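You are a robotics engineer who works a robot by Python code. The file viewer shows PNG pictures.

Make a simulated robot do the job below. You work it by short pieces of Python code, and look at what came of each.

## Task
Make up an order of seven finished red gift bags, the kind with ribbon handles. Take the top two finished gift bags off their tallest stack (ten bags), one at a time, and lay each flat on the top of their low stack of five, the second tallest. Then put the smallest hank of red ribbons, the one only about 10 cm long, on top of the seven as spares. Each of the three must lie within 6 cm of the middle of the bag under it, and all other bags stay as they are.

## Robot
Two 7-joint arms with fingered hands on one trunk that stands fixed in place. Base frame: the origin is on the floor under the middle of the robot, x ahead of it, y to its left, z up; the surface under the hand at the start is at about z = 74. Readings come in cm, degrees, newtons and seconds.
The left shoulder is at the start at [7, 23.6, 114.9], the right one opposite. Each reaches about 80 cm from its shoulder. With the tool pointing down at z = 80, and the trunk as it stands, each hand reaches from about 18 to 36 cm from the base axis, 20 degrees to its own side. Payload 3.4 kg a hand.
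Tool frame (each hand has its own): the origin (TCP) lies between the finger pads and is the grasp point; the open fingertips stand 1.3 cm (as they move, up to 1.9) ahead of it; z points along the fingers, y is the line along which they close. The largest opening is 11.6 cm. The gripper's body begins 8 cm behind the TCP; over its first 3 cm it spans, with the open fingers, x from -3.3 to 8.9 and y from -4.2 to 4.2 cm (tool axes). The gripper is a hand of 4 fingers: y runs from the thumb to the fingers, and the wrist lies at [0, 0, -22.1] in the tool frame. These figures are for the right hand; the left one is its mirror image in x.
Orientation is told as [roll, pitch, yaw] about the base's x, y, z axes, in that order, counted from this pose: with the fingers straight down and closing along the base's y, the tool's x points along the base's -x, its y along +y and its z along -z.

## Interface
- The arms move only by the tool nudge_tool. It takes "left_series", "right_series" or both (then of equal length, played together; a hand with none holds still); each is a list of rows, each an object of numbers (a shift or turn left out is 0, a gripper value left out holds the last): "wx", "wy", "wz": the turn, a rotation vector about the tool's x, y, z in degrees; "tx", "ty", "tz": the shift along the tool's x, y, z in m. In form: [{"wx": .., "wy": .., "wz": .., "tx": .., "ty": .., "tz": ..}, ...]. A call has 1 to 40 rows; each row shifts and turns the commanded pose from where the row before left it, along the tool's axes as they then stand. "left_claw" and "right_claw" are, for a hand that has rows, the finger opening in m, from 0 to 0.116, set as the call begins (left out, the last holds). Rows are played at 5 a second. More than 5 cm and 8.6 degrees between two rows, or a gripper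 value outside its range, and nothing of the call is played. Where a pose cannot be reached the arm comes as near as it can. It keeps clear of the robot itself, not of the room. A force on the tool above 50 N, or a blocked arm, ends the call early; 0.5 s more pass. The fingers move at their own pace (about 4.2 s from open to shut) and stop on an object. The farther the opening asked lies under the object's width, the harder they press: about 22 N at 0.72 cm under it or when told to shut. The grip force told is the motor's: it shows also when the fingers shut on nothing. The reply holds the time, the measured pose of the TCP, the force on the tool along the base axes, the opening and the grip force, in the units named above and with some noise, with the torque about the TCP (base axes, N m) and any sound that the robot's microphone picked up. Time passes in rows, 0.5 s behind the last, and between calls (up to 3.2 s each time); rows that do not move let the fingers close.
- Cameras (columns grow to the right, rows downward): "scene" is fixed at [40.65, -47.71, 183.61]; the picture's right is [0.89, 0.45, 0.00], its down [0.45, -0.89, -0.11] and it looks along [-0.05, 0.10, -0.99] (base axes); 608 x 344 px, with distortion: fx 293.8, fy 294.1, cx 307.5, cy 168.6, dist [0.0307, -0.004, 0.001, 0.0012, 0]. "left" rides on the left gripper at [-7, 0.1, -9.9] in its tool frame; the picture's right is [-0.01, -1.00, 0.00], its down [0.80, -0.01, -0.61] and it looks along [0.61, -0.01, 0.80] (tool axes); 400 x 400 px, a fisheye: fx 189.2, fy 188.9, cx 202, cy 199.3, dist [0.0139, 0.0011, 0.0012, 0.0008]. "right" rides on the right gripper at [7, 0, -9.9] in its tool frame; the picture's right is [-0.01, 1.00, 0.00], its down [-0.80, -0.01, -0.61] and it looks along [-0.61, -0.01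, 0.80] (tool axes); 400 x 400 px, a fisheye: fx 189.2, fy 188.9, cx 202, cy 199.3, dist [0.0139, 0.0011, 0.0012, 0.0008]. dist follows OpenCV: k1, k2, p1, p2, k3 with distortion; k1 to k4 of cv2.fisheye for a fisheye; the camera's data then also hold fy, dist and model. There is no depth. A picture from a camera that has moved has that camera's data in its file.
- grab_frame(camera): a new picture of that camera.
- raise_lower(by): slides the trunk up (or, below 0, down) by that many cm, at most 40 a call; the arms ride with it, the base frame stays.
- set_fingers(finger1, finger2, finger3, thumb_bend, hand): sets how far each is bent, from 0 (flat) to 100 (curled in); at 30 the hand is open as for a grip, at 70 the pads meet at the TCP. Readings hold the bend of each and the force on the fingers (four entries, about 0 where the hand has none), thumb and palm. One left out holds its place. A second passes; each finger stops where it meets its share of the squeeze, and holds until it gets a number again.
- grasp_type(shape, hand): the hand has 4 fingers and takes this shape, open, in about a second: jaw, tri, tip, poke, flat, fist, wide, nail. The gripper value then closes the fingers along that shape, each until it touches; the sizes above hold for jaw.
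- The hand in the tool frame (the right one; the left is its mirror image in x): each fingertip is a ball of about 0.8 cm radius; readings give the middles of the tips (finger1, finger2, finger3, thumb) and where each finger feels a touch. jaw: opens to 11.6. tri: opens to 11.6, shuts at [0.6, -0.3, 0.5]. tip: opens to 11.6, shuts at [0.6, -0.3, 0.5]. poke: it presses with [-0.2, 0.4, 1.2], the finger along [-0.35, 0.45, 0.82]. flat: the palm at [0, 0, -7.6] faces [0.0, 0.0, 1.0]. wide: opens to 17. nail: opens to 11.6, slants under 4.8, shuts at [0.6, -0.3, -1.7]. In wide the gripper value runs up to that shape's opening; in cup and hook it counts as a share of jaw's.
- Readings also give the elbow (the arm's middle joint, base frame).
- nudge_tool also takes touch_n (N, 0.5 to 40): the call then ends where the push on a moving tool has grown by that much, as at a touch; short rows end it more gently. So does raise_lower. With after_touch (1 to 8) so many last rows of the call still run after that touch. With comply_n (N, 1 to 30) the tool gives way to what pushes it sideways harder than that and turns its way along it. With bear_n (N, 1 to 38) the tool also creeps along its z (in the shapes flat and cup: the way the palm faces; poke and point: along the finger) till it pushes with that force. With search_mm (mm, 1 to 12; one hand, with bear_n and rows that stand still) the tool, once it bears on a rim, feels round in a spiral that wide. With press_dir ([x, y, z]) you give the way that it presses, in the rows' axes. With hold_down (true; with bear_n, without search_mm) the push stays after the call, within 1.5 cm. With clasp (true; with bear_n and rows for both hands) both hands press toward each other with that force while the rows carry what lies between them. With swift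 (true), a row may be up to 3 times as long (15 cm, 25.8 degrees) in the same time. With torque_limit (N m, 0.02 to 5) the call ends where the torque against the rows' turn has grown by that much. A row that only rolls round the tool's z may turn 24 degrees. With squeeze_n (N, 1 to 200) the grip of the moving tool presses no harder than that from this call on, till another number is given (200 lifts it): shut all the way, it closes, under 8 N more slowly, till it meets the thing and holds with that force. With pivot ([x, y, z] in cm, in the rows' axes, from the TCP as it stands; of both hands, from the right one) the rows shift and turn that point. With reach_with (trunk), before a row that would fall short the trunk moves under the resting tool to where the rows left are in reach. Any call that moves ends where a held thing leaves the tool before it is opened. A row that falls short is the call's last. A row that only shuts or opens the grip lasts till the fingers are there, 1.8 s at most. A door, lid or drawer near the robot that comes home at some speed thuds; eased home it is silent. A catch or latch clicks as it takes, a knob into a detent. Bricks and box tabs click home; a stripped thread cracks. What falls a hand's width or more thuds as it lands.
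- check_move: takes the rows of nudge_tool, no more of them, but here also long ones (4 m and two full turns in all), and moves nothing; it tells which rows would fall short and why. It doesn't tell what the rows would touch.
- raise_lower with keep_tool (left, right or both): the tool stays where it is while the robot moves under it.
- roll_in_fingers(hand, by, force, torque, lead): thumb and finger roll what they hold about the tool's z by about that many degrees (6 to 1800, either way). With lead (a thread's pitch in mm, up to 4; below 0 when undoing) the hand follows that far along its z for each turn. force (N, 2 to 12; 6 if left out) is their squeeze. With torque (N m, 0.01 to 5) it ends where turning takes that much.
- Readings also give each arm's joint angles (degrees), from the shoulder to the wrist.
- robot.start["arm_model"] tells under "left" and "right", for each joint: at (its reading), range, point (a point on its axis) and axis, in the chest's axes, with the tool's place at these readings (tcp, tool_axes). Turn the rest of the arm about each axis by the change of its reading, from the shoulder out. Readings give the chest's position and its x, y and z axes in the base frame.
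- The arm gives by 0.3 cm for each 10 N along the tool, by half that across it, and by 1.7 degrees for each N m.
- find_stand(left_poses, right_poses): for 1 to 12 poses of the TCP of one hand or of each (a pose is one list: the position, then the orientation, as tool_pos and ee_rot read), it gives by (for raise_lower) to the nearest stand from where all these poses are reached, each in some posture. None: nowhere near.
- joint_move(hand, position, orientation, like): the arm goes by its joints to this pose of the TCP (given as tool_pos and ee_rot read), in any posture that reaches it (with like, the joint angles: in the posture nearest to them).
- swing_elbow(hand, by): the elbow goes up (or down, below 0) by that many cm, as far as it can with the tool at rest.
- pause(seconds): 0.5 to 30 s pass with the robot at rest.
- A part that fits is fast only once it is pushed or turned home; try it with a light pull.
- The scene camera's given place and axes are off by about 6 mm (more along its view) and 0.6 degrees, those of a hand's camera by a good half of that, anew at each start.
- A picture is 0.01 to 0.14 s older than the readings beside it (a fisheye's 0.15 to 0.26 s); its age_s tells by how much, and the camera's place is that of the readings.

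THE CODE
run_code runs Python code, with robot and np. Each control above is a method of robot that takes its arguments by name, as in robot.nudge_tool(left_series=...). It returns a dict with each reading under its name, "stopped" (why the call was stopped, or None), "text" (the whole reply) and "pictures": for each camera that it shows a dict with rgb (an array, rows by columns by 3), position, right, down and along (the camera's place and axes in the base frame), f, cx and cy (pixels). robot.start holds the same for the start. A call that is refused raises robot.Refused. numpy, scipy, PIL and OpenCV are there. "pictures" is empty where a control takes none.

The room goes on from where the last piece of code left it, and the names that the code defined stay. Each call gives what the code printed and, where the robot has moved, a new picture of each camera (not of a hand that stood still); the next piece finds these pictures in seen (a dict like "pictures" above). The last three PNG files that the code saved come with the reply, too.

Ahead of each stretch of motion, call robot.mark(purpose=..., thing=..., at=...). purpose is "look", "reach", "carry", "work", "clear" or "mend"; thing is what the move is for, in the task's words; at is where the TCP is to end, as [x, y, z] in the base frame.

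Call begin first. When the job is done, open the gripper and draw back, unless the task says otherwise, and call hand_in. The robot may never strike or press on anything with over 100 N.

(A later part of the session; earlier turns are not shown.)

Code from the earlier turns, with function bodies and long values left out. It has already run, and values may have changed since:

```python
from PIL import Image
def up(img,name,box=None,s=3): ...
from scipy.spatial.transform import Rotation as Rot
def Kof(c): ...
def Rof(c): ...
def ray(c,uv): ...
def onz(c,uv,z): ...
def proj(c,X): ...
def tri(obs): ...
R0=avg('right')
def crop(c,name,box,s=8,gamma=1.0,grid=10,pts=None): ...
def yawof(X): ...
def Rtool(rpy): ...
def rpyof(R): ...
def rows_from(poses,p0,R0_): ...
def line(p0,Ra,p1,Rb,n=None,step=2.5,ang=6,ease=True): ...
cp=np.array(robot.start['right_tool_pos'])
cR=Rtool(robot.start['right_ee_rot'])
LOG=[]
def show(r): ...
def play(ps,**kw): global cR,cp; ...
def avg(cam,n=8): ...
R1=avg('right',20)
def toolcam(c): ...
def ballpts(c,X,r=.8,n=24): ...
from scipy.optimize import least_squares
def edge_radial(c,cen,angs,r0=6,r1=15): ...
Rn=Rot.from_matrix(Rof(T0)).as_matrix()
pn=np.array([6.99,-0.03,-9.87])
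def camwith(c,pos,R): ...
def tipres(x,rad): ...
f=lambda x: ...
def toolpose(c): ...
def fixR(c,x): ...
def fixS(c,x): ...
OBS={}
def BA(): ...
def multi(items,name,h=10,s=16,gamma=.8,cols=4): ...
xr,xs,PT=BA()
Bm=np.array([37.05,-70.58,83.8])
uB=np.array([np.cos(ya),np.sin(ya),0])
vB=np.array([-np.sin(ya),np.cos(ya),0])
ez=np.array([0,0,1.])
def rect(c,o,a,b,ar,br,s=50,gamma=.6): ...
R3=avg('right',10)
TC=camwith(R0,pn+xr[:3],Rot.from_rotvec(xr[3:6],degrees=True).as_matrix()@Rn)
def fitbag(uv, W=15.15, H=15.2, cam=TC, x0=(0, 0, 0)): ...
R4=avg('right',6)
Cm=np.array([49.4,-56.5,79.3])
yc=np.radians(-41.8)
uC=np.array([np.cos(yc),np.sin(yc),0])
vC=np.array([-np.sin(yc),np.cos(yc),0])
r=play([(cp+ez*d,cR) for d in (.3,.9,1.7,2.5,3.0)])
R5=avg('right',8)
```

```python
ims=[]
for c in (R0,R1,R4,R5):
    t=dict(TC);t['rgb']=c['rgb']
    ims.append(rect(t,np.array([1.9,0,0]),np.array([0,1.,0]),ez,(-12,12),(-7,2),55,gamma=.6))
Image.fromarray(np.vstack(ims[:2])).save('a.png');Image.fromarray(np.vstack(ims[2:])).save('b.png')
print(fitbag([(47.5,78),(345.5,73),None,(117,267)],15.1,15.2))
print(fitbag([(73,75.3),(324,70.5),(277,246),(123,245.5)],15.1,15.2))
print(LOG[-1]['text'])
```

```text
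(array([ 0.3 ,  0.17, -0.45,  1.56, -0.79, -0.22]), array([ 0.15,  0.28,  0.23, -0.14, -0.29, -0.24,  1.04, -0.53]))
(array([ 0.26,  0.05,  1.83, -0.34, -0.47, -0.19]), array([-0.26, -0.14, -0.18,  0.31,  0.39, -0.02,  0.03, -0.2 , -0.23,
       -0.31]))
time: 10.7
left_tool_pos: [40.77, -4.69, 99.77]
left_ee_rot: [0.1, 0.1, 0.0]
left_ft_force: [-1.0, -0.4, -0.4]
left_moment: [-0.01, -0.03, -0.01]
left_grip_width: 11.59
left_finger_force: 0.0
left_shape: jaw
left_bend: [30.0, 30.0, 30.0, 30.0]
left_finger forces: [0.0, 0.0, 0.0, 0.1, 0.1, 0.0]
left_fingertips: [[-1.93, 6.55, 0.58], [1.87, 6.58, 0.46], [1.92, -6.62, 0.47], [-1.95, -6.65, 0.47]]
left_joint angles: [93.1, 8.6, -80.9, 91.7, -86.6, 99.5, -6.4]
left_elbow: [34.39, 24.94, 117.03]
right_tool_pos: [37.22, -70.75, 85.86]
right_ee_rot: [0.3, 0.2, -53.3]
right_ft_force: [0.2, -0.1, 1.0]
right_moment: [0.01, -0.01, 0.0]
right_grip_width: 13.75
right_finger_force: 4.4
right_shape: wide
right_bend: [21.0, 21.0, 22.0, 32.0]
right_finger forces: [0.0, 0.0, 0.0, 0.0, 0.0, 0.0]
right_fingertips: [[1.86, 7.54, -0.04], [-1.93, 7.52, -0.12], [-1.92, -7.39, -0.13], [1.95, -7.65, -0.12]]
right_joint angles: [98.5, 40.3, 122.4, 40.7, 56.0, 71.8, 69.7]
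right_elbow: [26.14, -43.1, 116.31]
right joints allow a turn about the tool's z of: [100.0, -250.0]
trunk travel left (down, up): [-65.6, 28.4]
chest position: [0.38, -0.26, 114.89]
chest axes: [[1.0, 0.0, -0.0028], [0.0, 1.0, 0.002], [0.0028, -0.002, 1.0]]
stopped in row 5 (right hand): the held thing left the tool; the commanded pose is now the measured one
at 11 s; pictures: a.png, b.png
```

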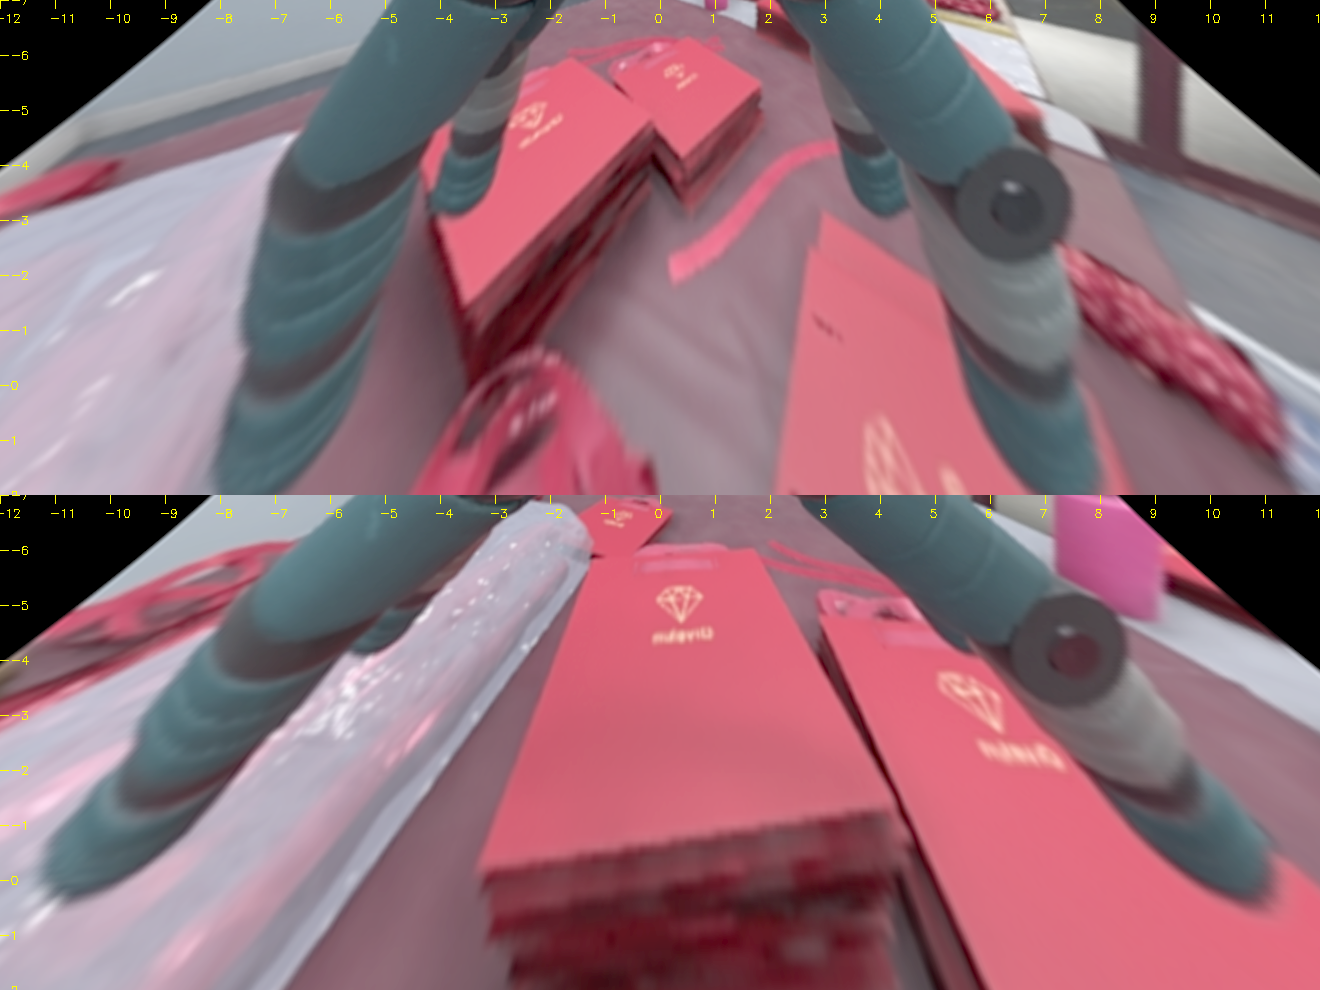

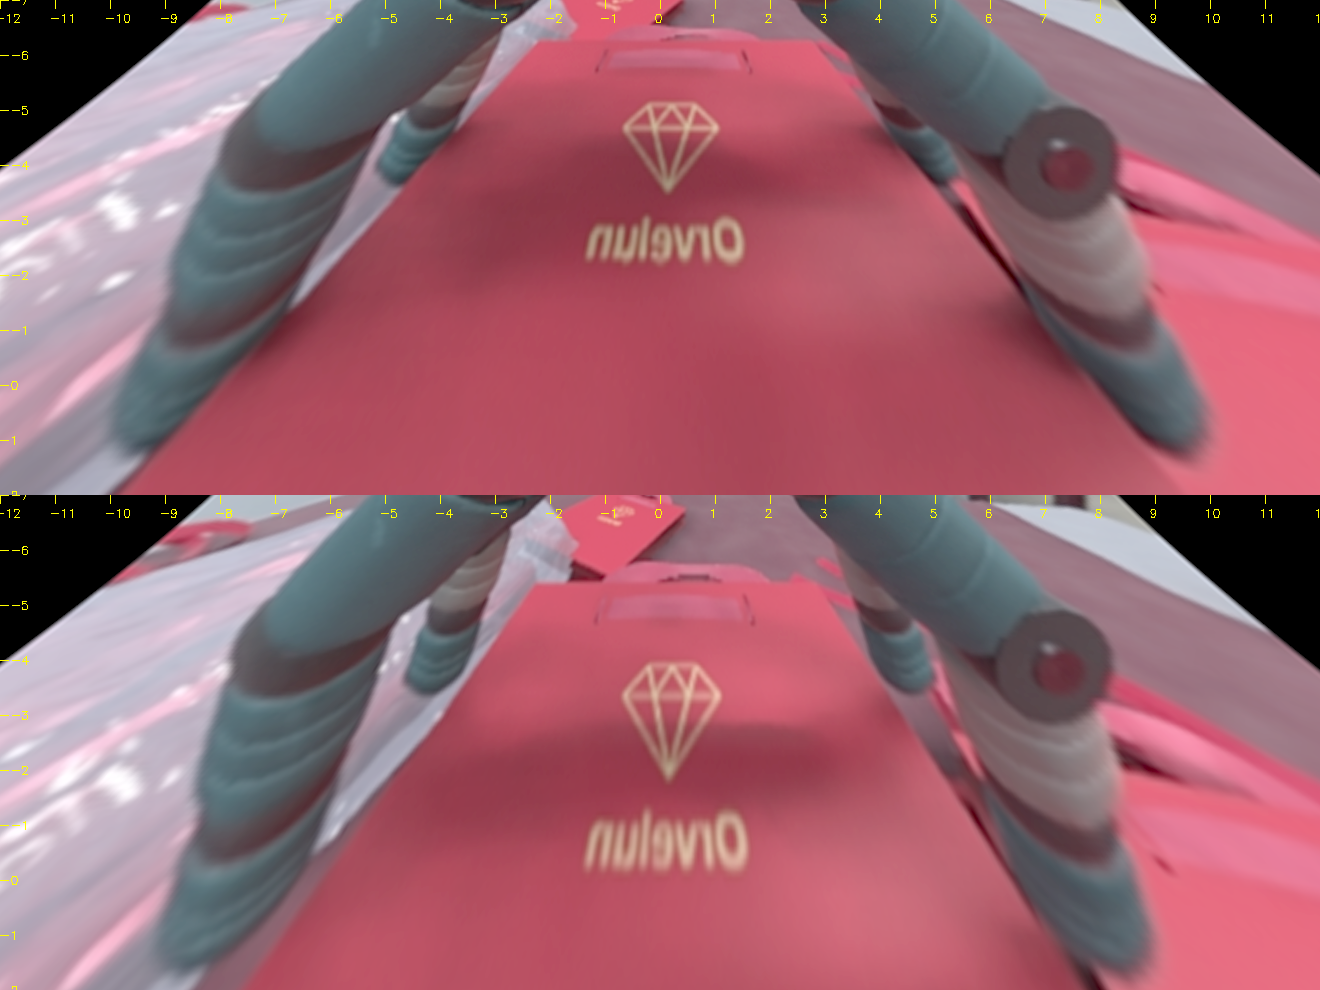

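```python
tips4=np.array([[1.95, 8.22, -0.56], [-1.98, 8.21, -0.5], [-1.88, -8.14, -0.45], [1.82, -8.13, -0.43]])
tch=np.array([[1.82, 7.28, -0.85], [-1.89, 7.25, -0.71], [-1.86, -7.15, -0.92], [1.8, -7.13, -0.85]])
pp=np.vstack([ballpts(TC,t) for t in tips4]+[proj(TC,tch)])
crop(R4,'a.png',(35,145,115,255),10,gamma=.6,pts=pp)
crop(R4,'b.png',(280,145,360,255),10,gamma=.6,pts=pp)
t=dict(TC);ims=[]
for c in (R3,R4):
    t['rgb']=c['rgb'];ims.append(rect(t,np.array([0,0,-.73]),np.array([0,1.,0]),np.array([-1.,0,0]),(-10,10),(-10,14),35,gamma=.8))
Image.fromarray(np.hstack(ims)).save('c.png')
```

```text
at 11 s; pictures: a.png, b.png, c.png
```

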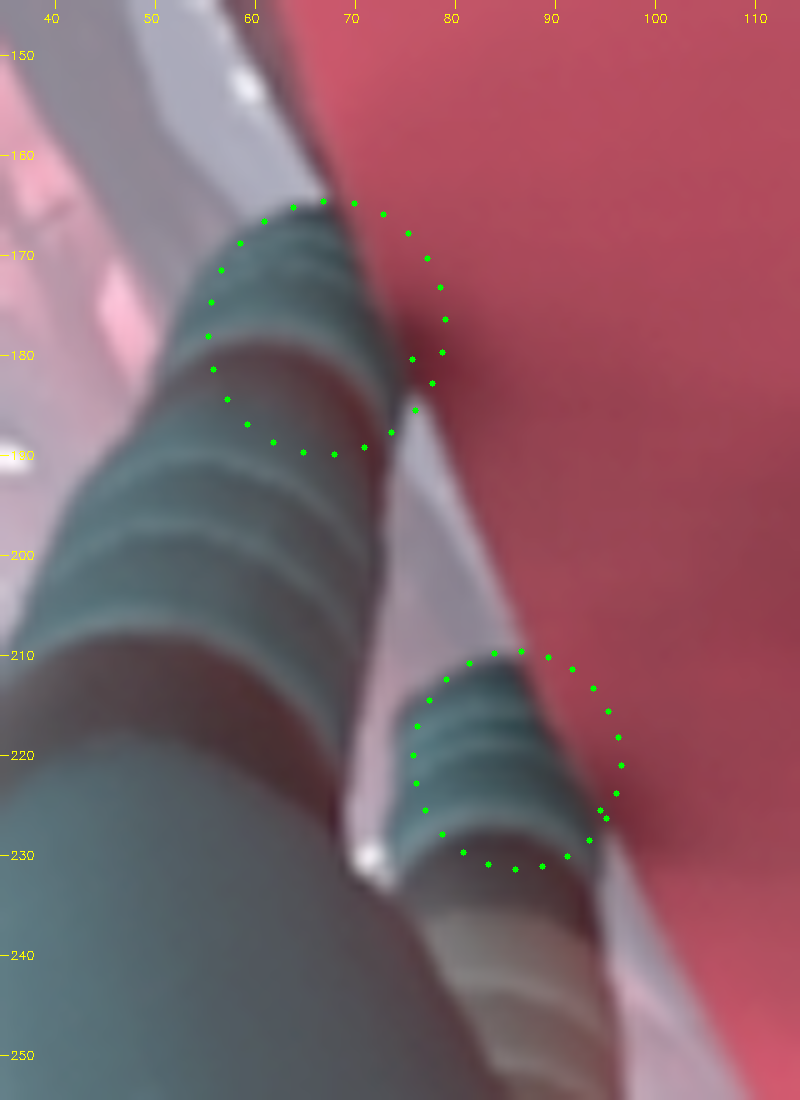

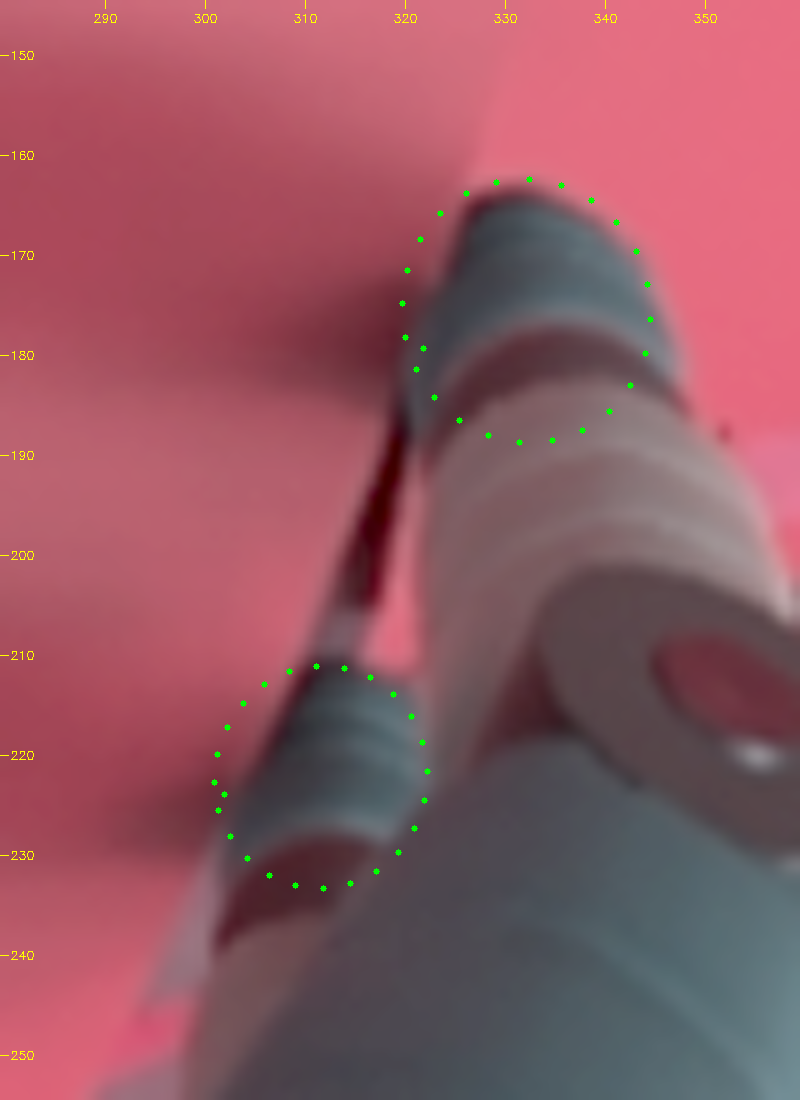

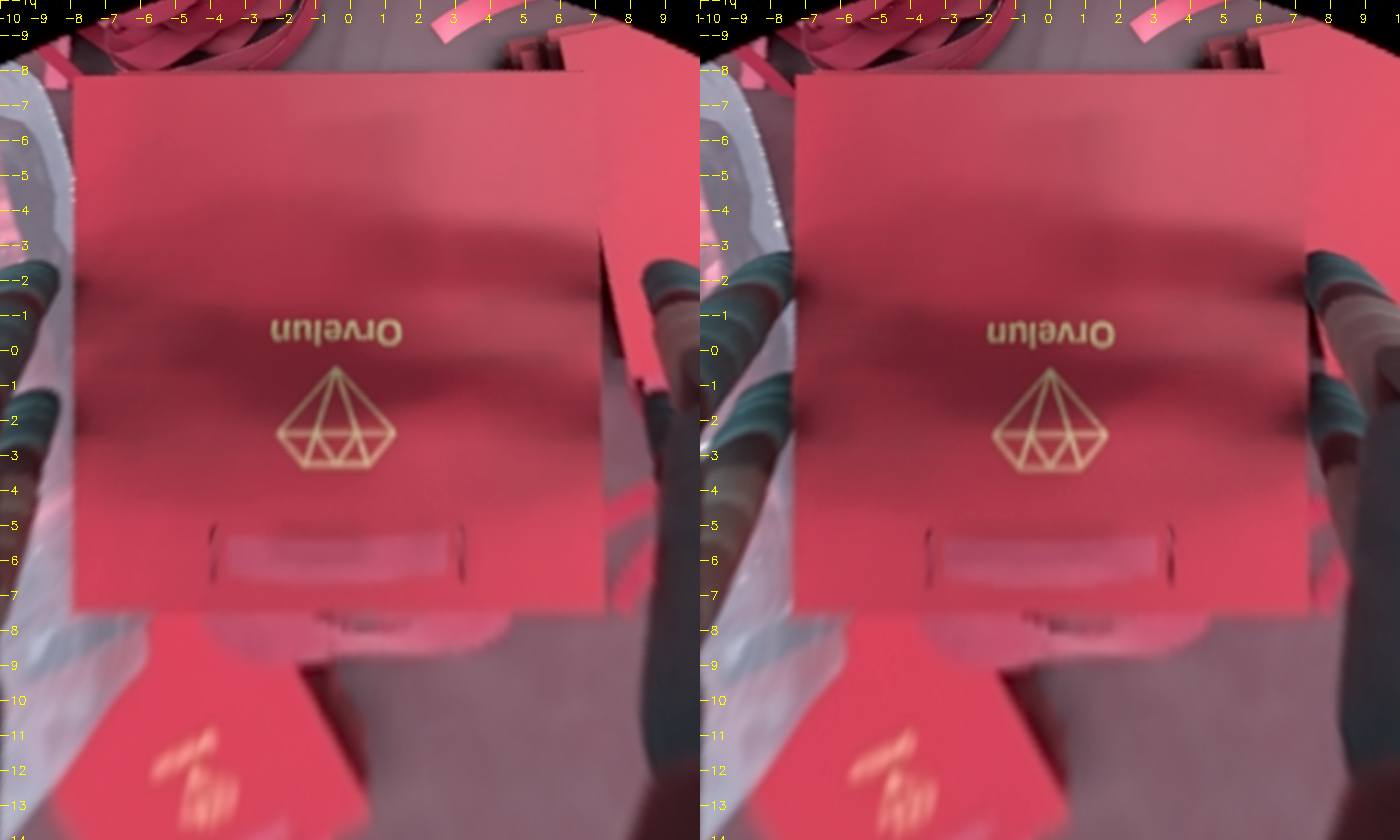

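```python
S1=avg('scene',10)
rowsim=[]
for z in (78,82):
    o=Bm.copy();o[2]=z
    rowsim.append(np.hstack([rect(c,o,vB,uB,(-22,8),(-32,-4),18,gamma=.8) for c in (fixS(S1,xs),fixR(R0,xr),fixR(R1,xr))]))
Image.fromarray(np.vstack(rowsim)).save('a.png')
AM=robot.start['arm_model']['right']
def fk(q,chest=np.array([0.38,-0.2,114.9]),CA=np.array(robot.start['chest axes']).T):
    pts=np.array(AM['point']+[AM['tcp']],float);ax=np.array(AM['axis'],float);T=np.array(AM['tool_axes']).T
    for i in range(7):
        R=Rot.from_rotvec(ax[i]/np.linalg.norm(ax[i])*np.radians(q[i]-AM['at'][i])).as_matrix()
        pts[i+1:]=(pts[i+1:]-pts[i])@R.T+pts[i];ax[i+1:]=ax[i+1:]@R.T;T=R@T
    return pts@CA.T+chest,CA@T
p_,T_=fk(LOG[-1]['right_joint angles']);print(p_[-1],rpyof(T_))
def Rpinch(u,beta):
    b=np.radians(beta);z=np.cos(b)*u-np.sin(b)*ez;x=np.cross(ez,u);return np.stack([x,np.cross(z,x),z],1)
print(rpyof(Rpinch(uB,15)))
def chk(W,a=None,b=None):
    ps=[];a,b=cp,cR
    for q,R in W:
        ps+=line(a,b,q,R,step=5,ang=12,ease=False);a,b=ps[-1];print(len(ps),end=' ')
    print(robot.check_move(right_series=rows_from(ps,cp,cR))['text'])
def atB(u,v,z): p=Bm+u*uB+v*vB;p[2]=z;return p
def atC(u,v,z): p=Cm+u*uC+v*vC;p[2]=z;return p
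chk([(atB(-4,0,83),cR),(atB(-6,0,89),cR),(atB(-15,0,86),Rpinch(uB,12)),(atB(-10,0,83.3),Rpinch(uB,12)),(atB(-10,0,88),Rpinch(uB,5)),(atC(-9,0,85),Rpinch(uC,5)),(atC(-9,0,79.8),Rpinch(uC,12))])
```

```text
[ 37.21 -70.56  86.14] [  0.35  -0.11 -53.22]
[  75.    0. -143.]
2 4 14 16 17 21 23 every row is in reach
right fingertips at the last pose, as now bent (base frame): [[45.0, -50.0, 87.2], [42.5, -52.8, 87.2], [40.2, -50.8, 72.6], [42.7, -47.9, 72.4]]
at 11 s; pictures: scene, a.png
```

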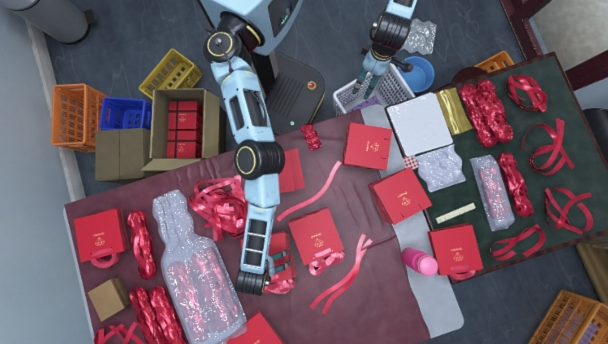

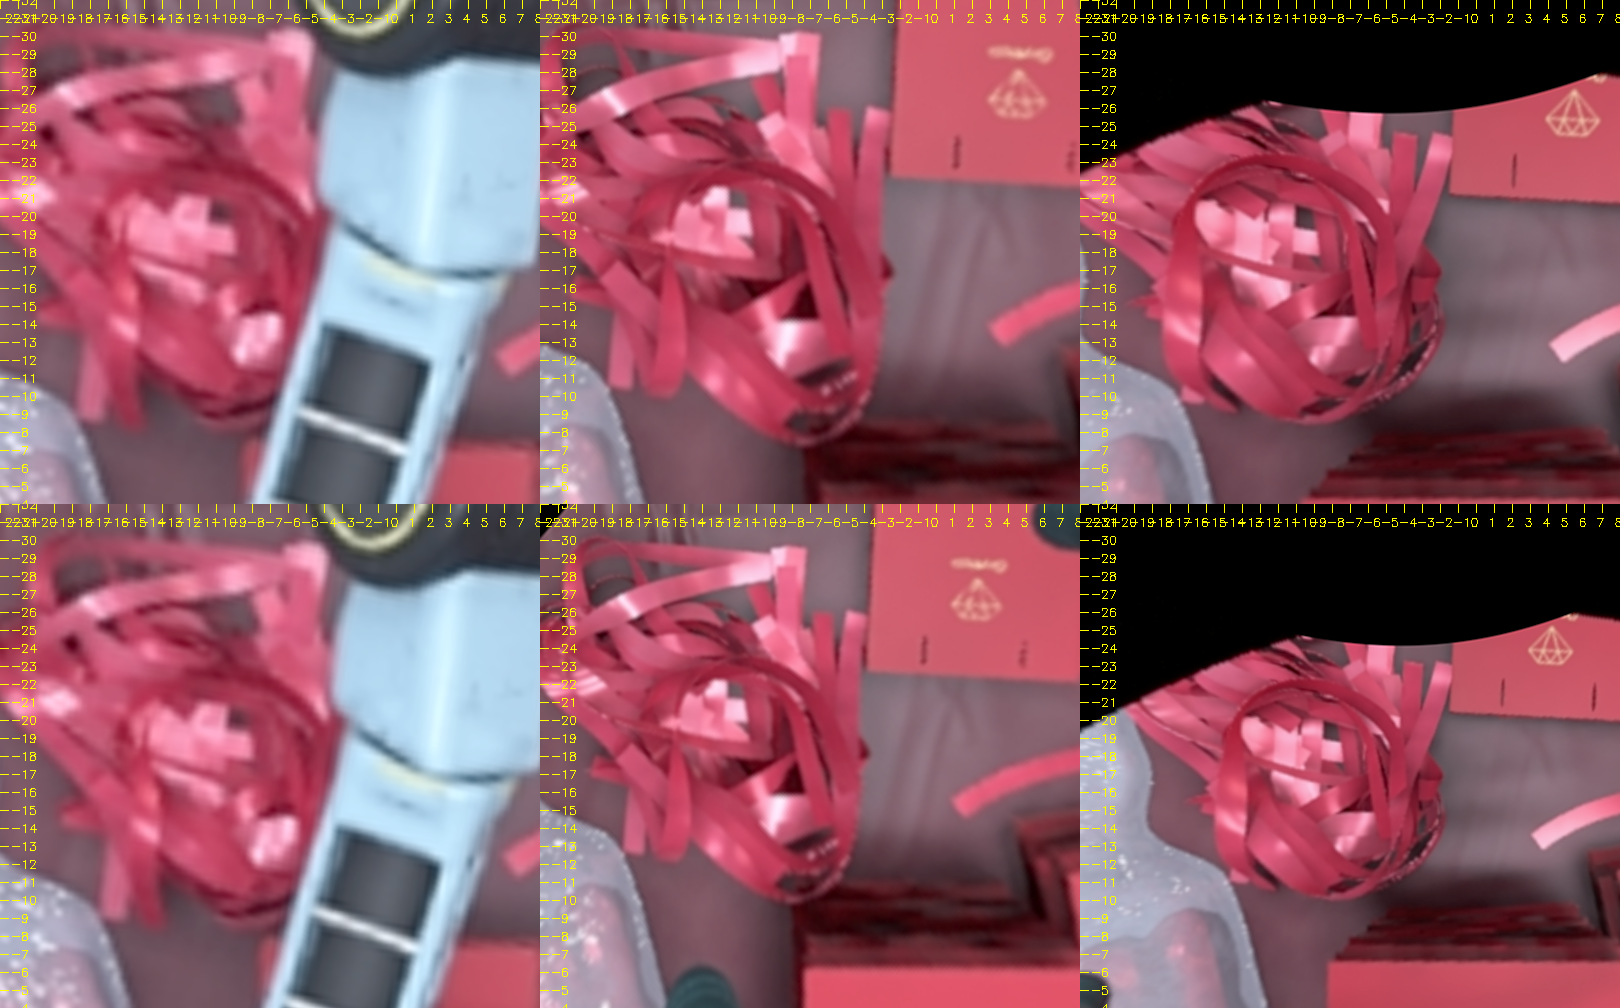

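```python
g=cp-3.0*ez
robot.mark(purpose='mend',thing='top finished gift bag of the tallest stack',at=[float(v) for v in g])
r=play([(cp-ez*d,cR) for d in (.1,.3,.6,1.0,1.5,2.0,2.45,2.8,3.0)],right_claw=0.163,touch_n=4)
if r['stopped'] is None:
    r=play([(cp,cR)]*3,right_claw=0.14,squeeze_n=4)
R6=avg('right',6)
def rtool(c,z,s=35):
    t=dict(TC);t['rgb']=c['rgb'];return rect(t,np.array([0,0,z]),np.array([0,1.,0]),np.array([-1.,0,0]),(-10,10),(-10,16),s,gamma=.8)
Image.fromarray(rtool(R6,-1.25,45)).save('a.png')
```

```text
t 13.5 stop None pos [37.2, -70.73, 82.85] rot [0.3, 0.2, -53.3] F [0.3, -0.4, 0.0] M [-0.03, 0.03, 0.03]
  w 16.36 gf 0.1 [0.0, 0.1, 0.1, 0.1, 0.0, 0.0] bend [4.0, 4.0, 2.0, 11.0] tips [[1.9, 8.93, -0.98], [-1.9, 8.94, -0.93], [-1.92, -9.11, -1.05], [1.92, -9.04, -1.05]]
  q [92.8, 41.9, 125.8, 37.3, 57.6, 70.1, 70.6] elbow [25.94, -43.57, 114.17] chest [0.38, -0.27, 114.89]
   right joints allow a turn about the tool's z of : [100.0, -250.0]
t 14.9 stop None pos [37.19, -70.73, 82.89] rot [0.4, 0.2, -53.3] F [-0.3, -0.3, 1.0] M [0.03, -0.08, -0.04]
  w 14.88 gf 3.9 [1.8, 1.7, 1.4, 0.1, 1.8, 0.0] bend [13.0, 13.0, 12.0, 31.0] tips [[1.94, 8.17, -0.52], [-1.86, 8.23, -0.55], [-1.9, -8.29, -0.5], [1.98, -8.19, -0.5]]
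  q [92.9, 42.0, 125.8, 37.3, 57.6, 70.2, 70.6] elbow [25.91, -43.65, 114.29] chest [0.37, -0.25, 114.89]
   left_mean force : [0.0, -0.1, -0.1]
   right_mean force : [0.19, 0.16, 0.58]
   right_touch : [[1.87, 7.32, -0.87], [-1.91, 7.18, -0.9], [-1.91, -7.28, -0.94], [1.93, -7.16, -1.04]]
   right joints allow a turn about the tool's z of : [100.0, -250.0]
at 15 s; pictures: scene, right, a.png
```

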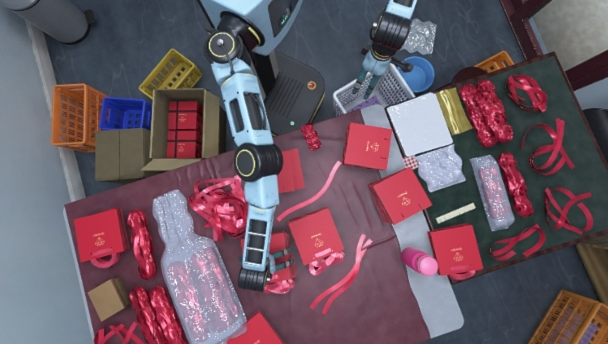

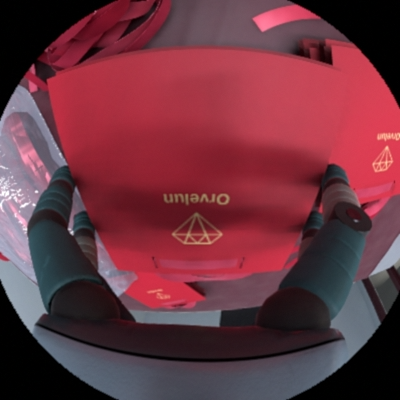

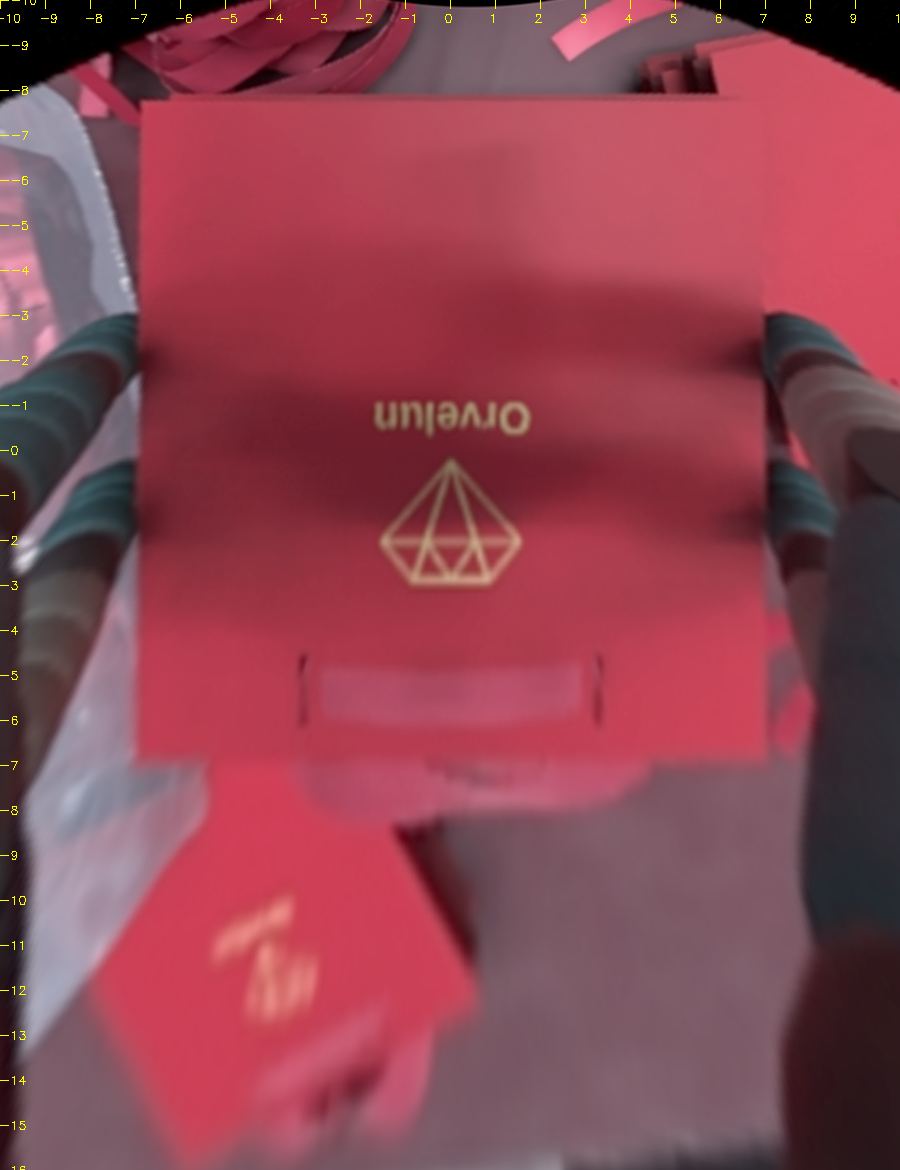

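```python
g=cp-4.3*uB+0.12*ez
robot.mark(purpose='work',thing='top finished gift bag of the tallest stack',at=[float(v) for v in g])
r=play(line(cp,cR,g,cR,n=8))
R7=avg('right',6);S7=avg('scene',6)
Image.fromarray(np.hstack([rtool(R6,-.87),rtool(R7,-.87)])).save('a.png')
Image.fromarray(np.hstack([rect(fixS(c,xs),Bm,vB,uB,(-10,13),(-14,14),28,gamma=1) for c in (S1,S7)])).save('b.png')
```

```text
t 17.8 stop None pos [34.61, -67.24, 83.19] rot [0.4, 0.1, -53.3] F [0.8, 0.3, -0.5] M [0.05, -0.02, 0.01]
  w 14.42 gf 4.2 [1.7, 1.2, 0.9, 0.0, 2.1, 0.0] bend [17.0, 16.0, 16.0, 33.0] tips [[1.89, 7.78, -0.29], [-1.9, 7.89, -0.3], [-1.85, -7.9, -0.3], [1.89, -7.78, -0.38]]
  q [103.5, 31.9, 122.7, 63.0, 58.8, 62.1, 59.8] elbow [28.56, -40.47, 118.41] chest [0.38, -0.24, 114.89]
   right_touch : [[1.85, 6.99, -0.66], [-1.88, 7.03, -0.63], [-1.97, -6.93, -0.83], [1.84, -6.9, -0.72]]
   right joints allow a turn about the tool's z of : [110.0, -250.0]
at 18 s; pictures: scene, right, a.png, b.png
```

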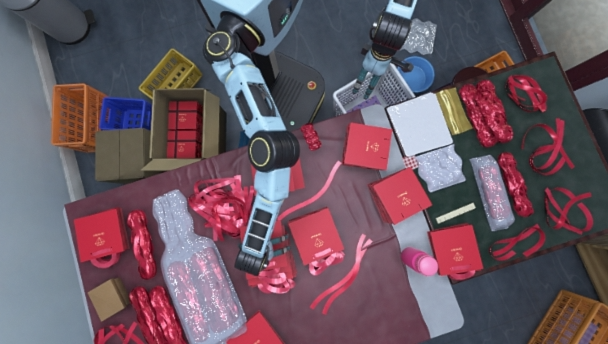

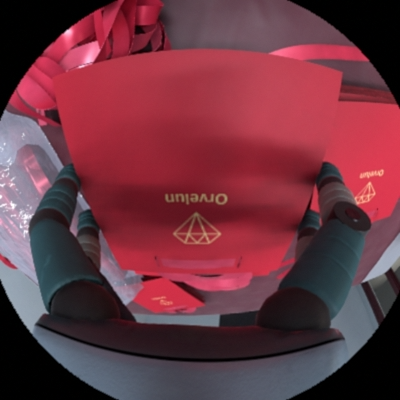

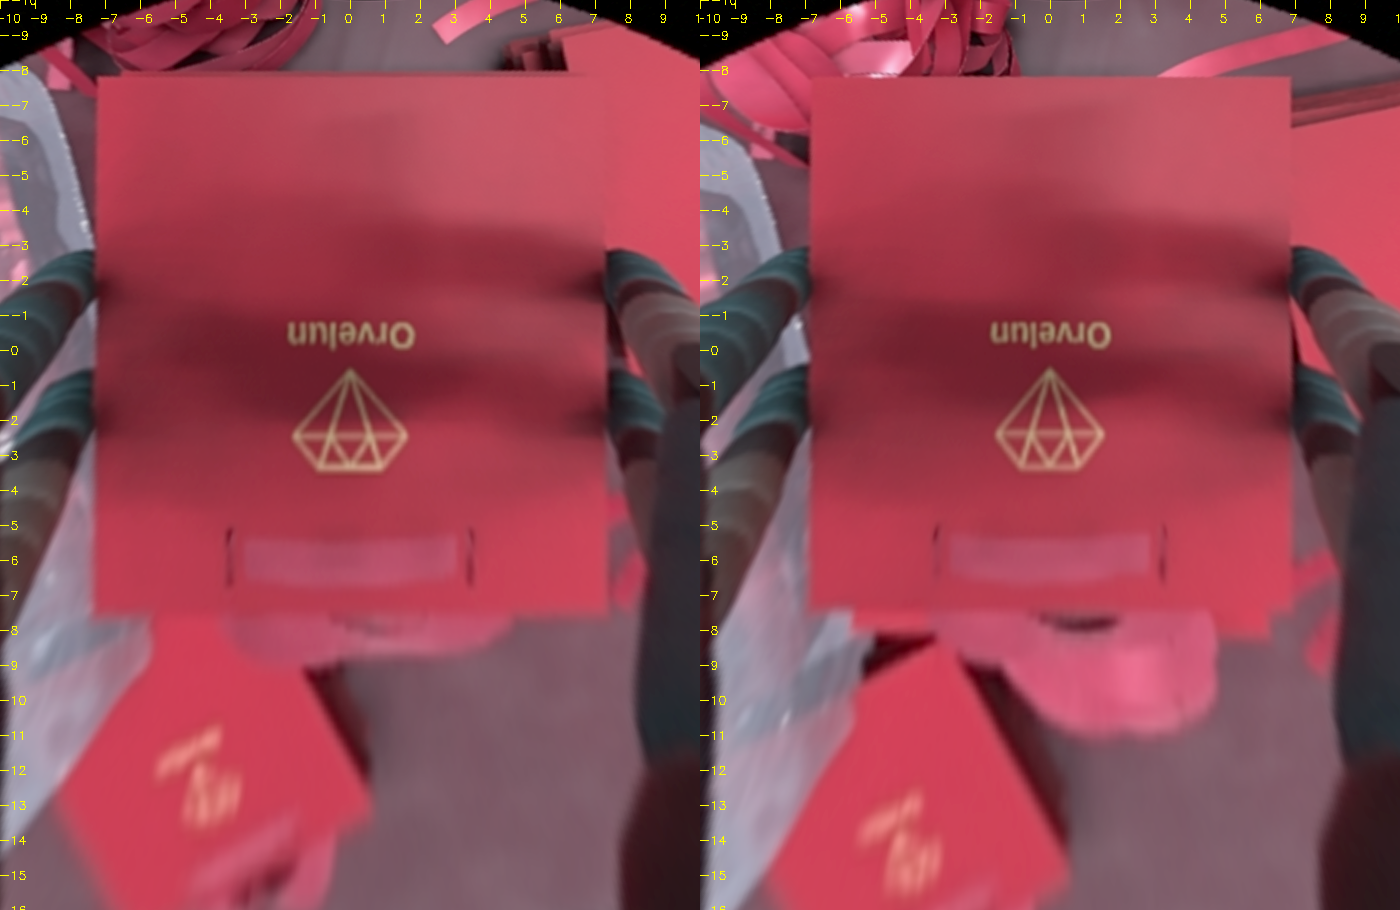

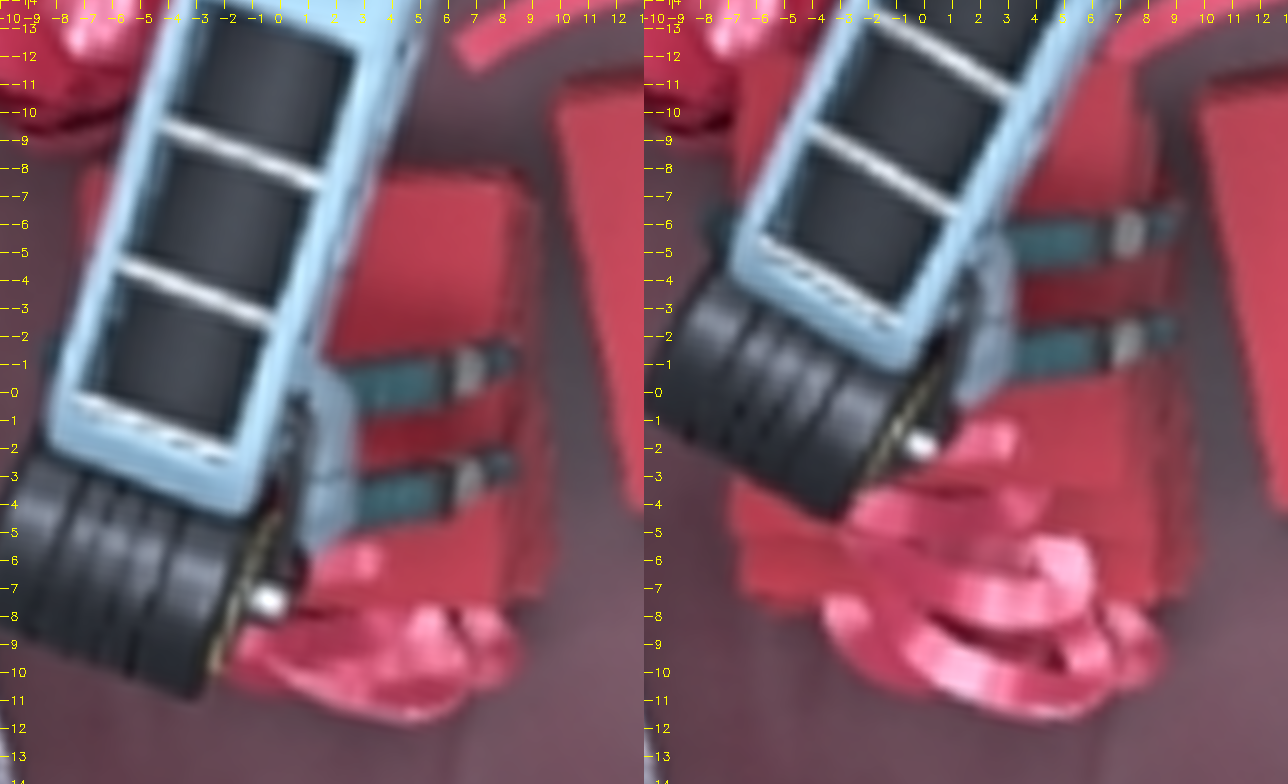

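```python
R8=avg('right',12);S8=avg('scene',25)
Image.fromarray(np.hstack([rtool(R7,-.87),rtool(R8,-.87)])).save('a.png')
im=rect(fixS(S8,xs),Bm,vB,uB,(-11,13),(-14,14),45,gamma=1.6)
Image.fromarray(im).save('b.png')
L8=avg('left',8);crop(L8,'c.png',(330,80,400,240),7,gamma=.6)
```

```text
at 18 s; pictures: a.png, b.png, c.png
```

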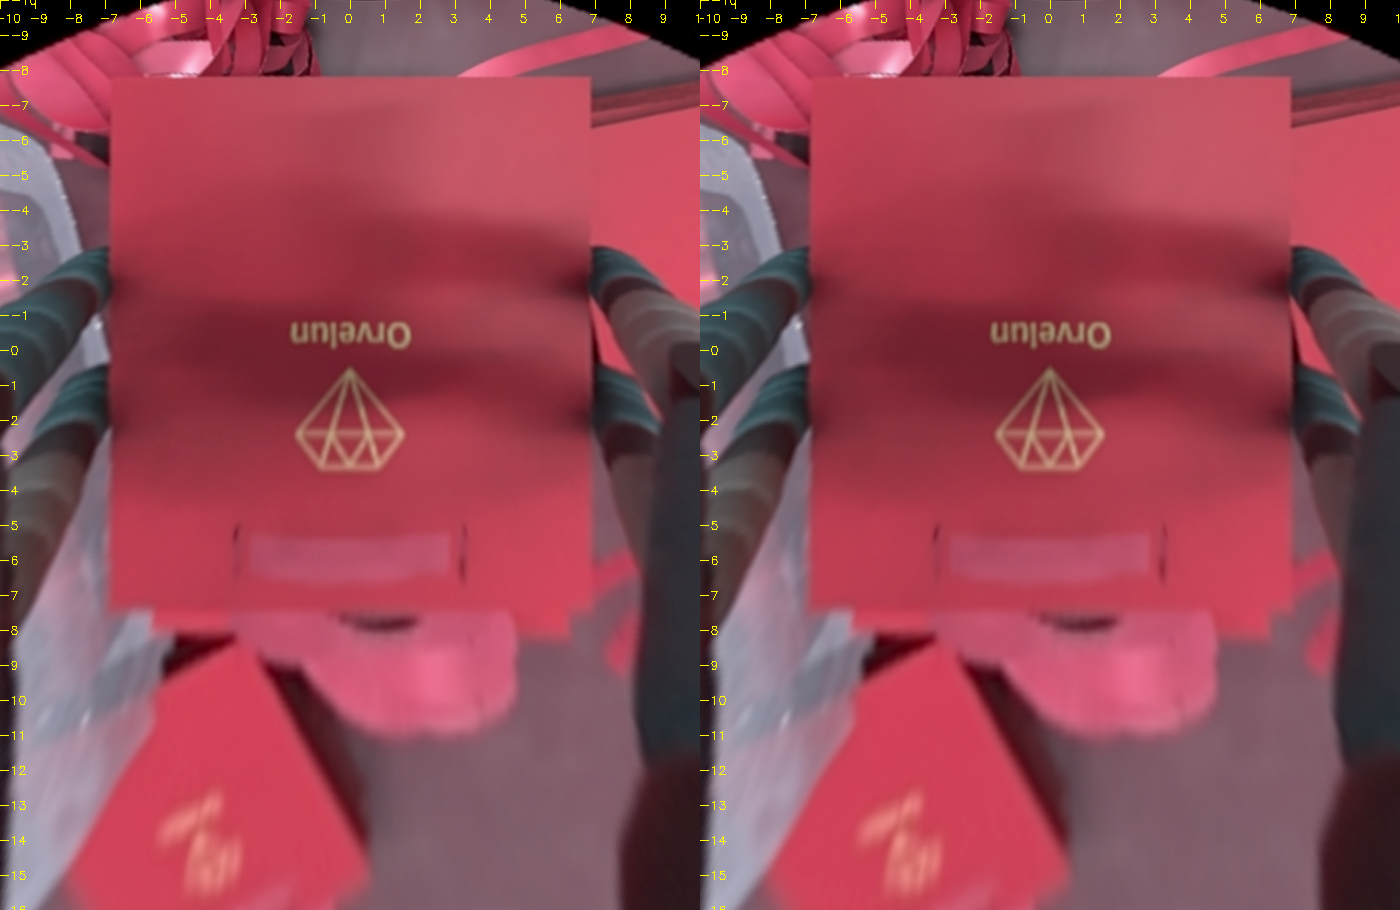

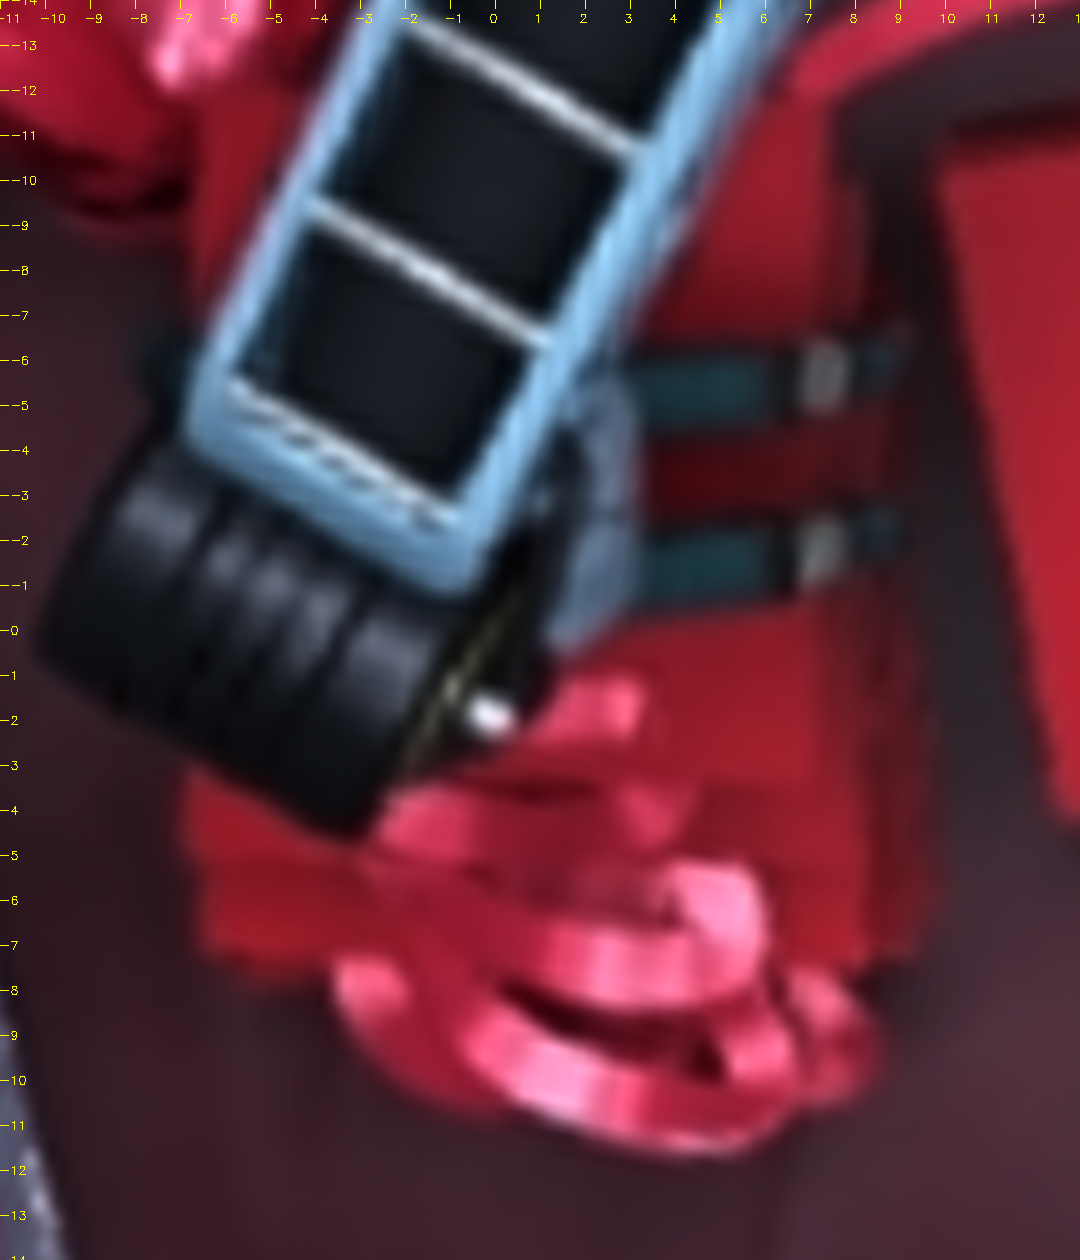

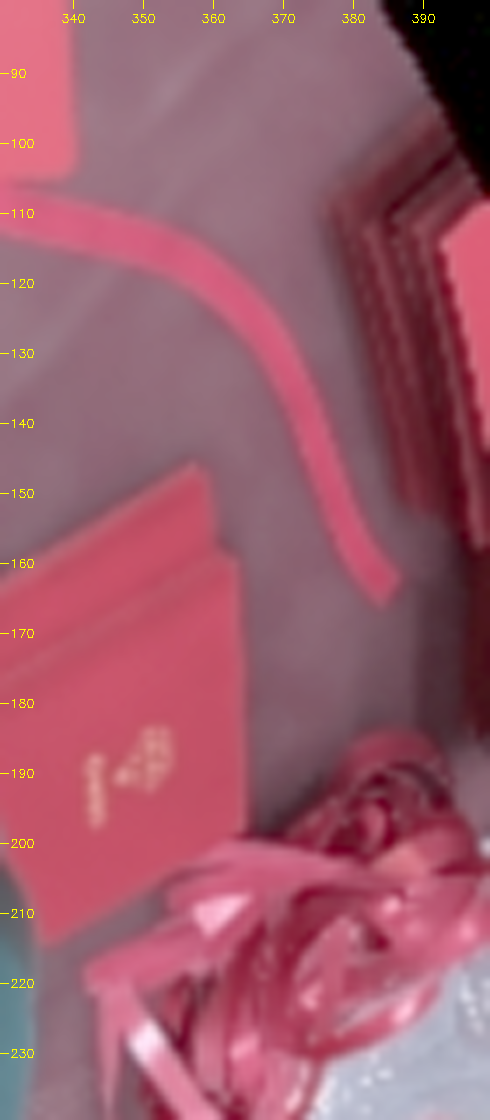

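```python
robot.mark(purpose='carry',thing='first finished gift bag',at=[49.4,-56.5,79.6])
r=play([(cp+ez*d,cR) for d in (.08,.2,.35,.48,.55)])
R9=avg('right',8)
Image.fromarray(np.hstack([rtool(R8,-.87),rtool(R9,-.87)])).save('a.png')
```

```text
t 19.2 stop None pos [34.54, -67.18, 83.39] rot [0.4, 0.1, -53.3] F [-0.3, 0.8, 0.5] M [-0.01, -0.01, 0.02]
  w 14.4 gf 4.1 [1.3, 1.1, 0.8, 0.1, 1.6, 0.0] bend [17.0, 17.0, 17.0, 32.0] tips [[1.89, 7.78, -0.29], [-1.98, 7.8, -0.3], [-1.89, -7.72, -0.39], [1.83, -7.73, -0.23]]
  q [104.2, 31.5, 122.2, 63.8, 58.7, 62.2, 59.5] elbow [28.91, -40.07, 119.03] chest [0.38, -0.25, 114.89]
   right_touch : [[1.9, 6.78, -0.91], [-1.84, 6.82, -0.93], [-1.86, -6.88, -1.05], [1.94, -6.76, -0.97]]
   right joints allow a turn about the tool's z of : [110.0, -250.0]
at 19 s; pictures: scene, right, a.png
```

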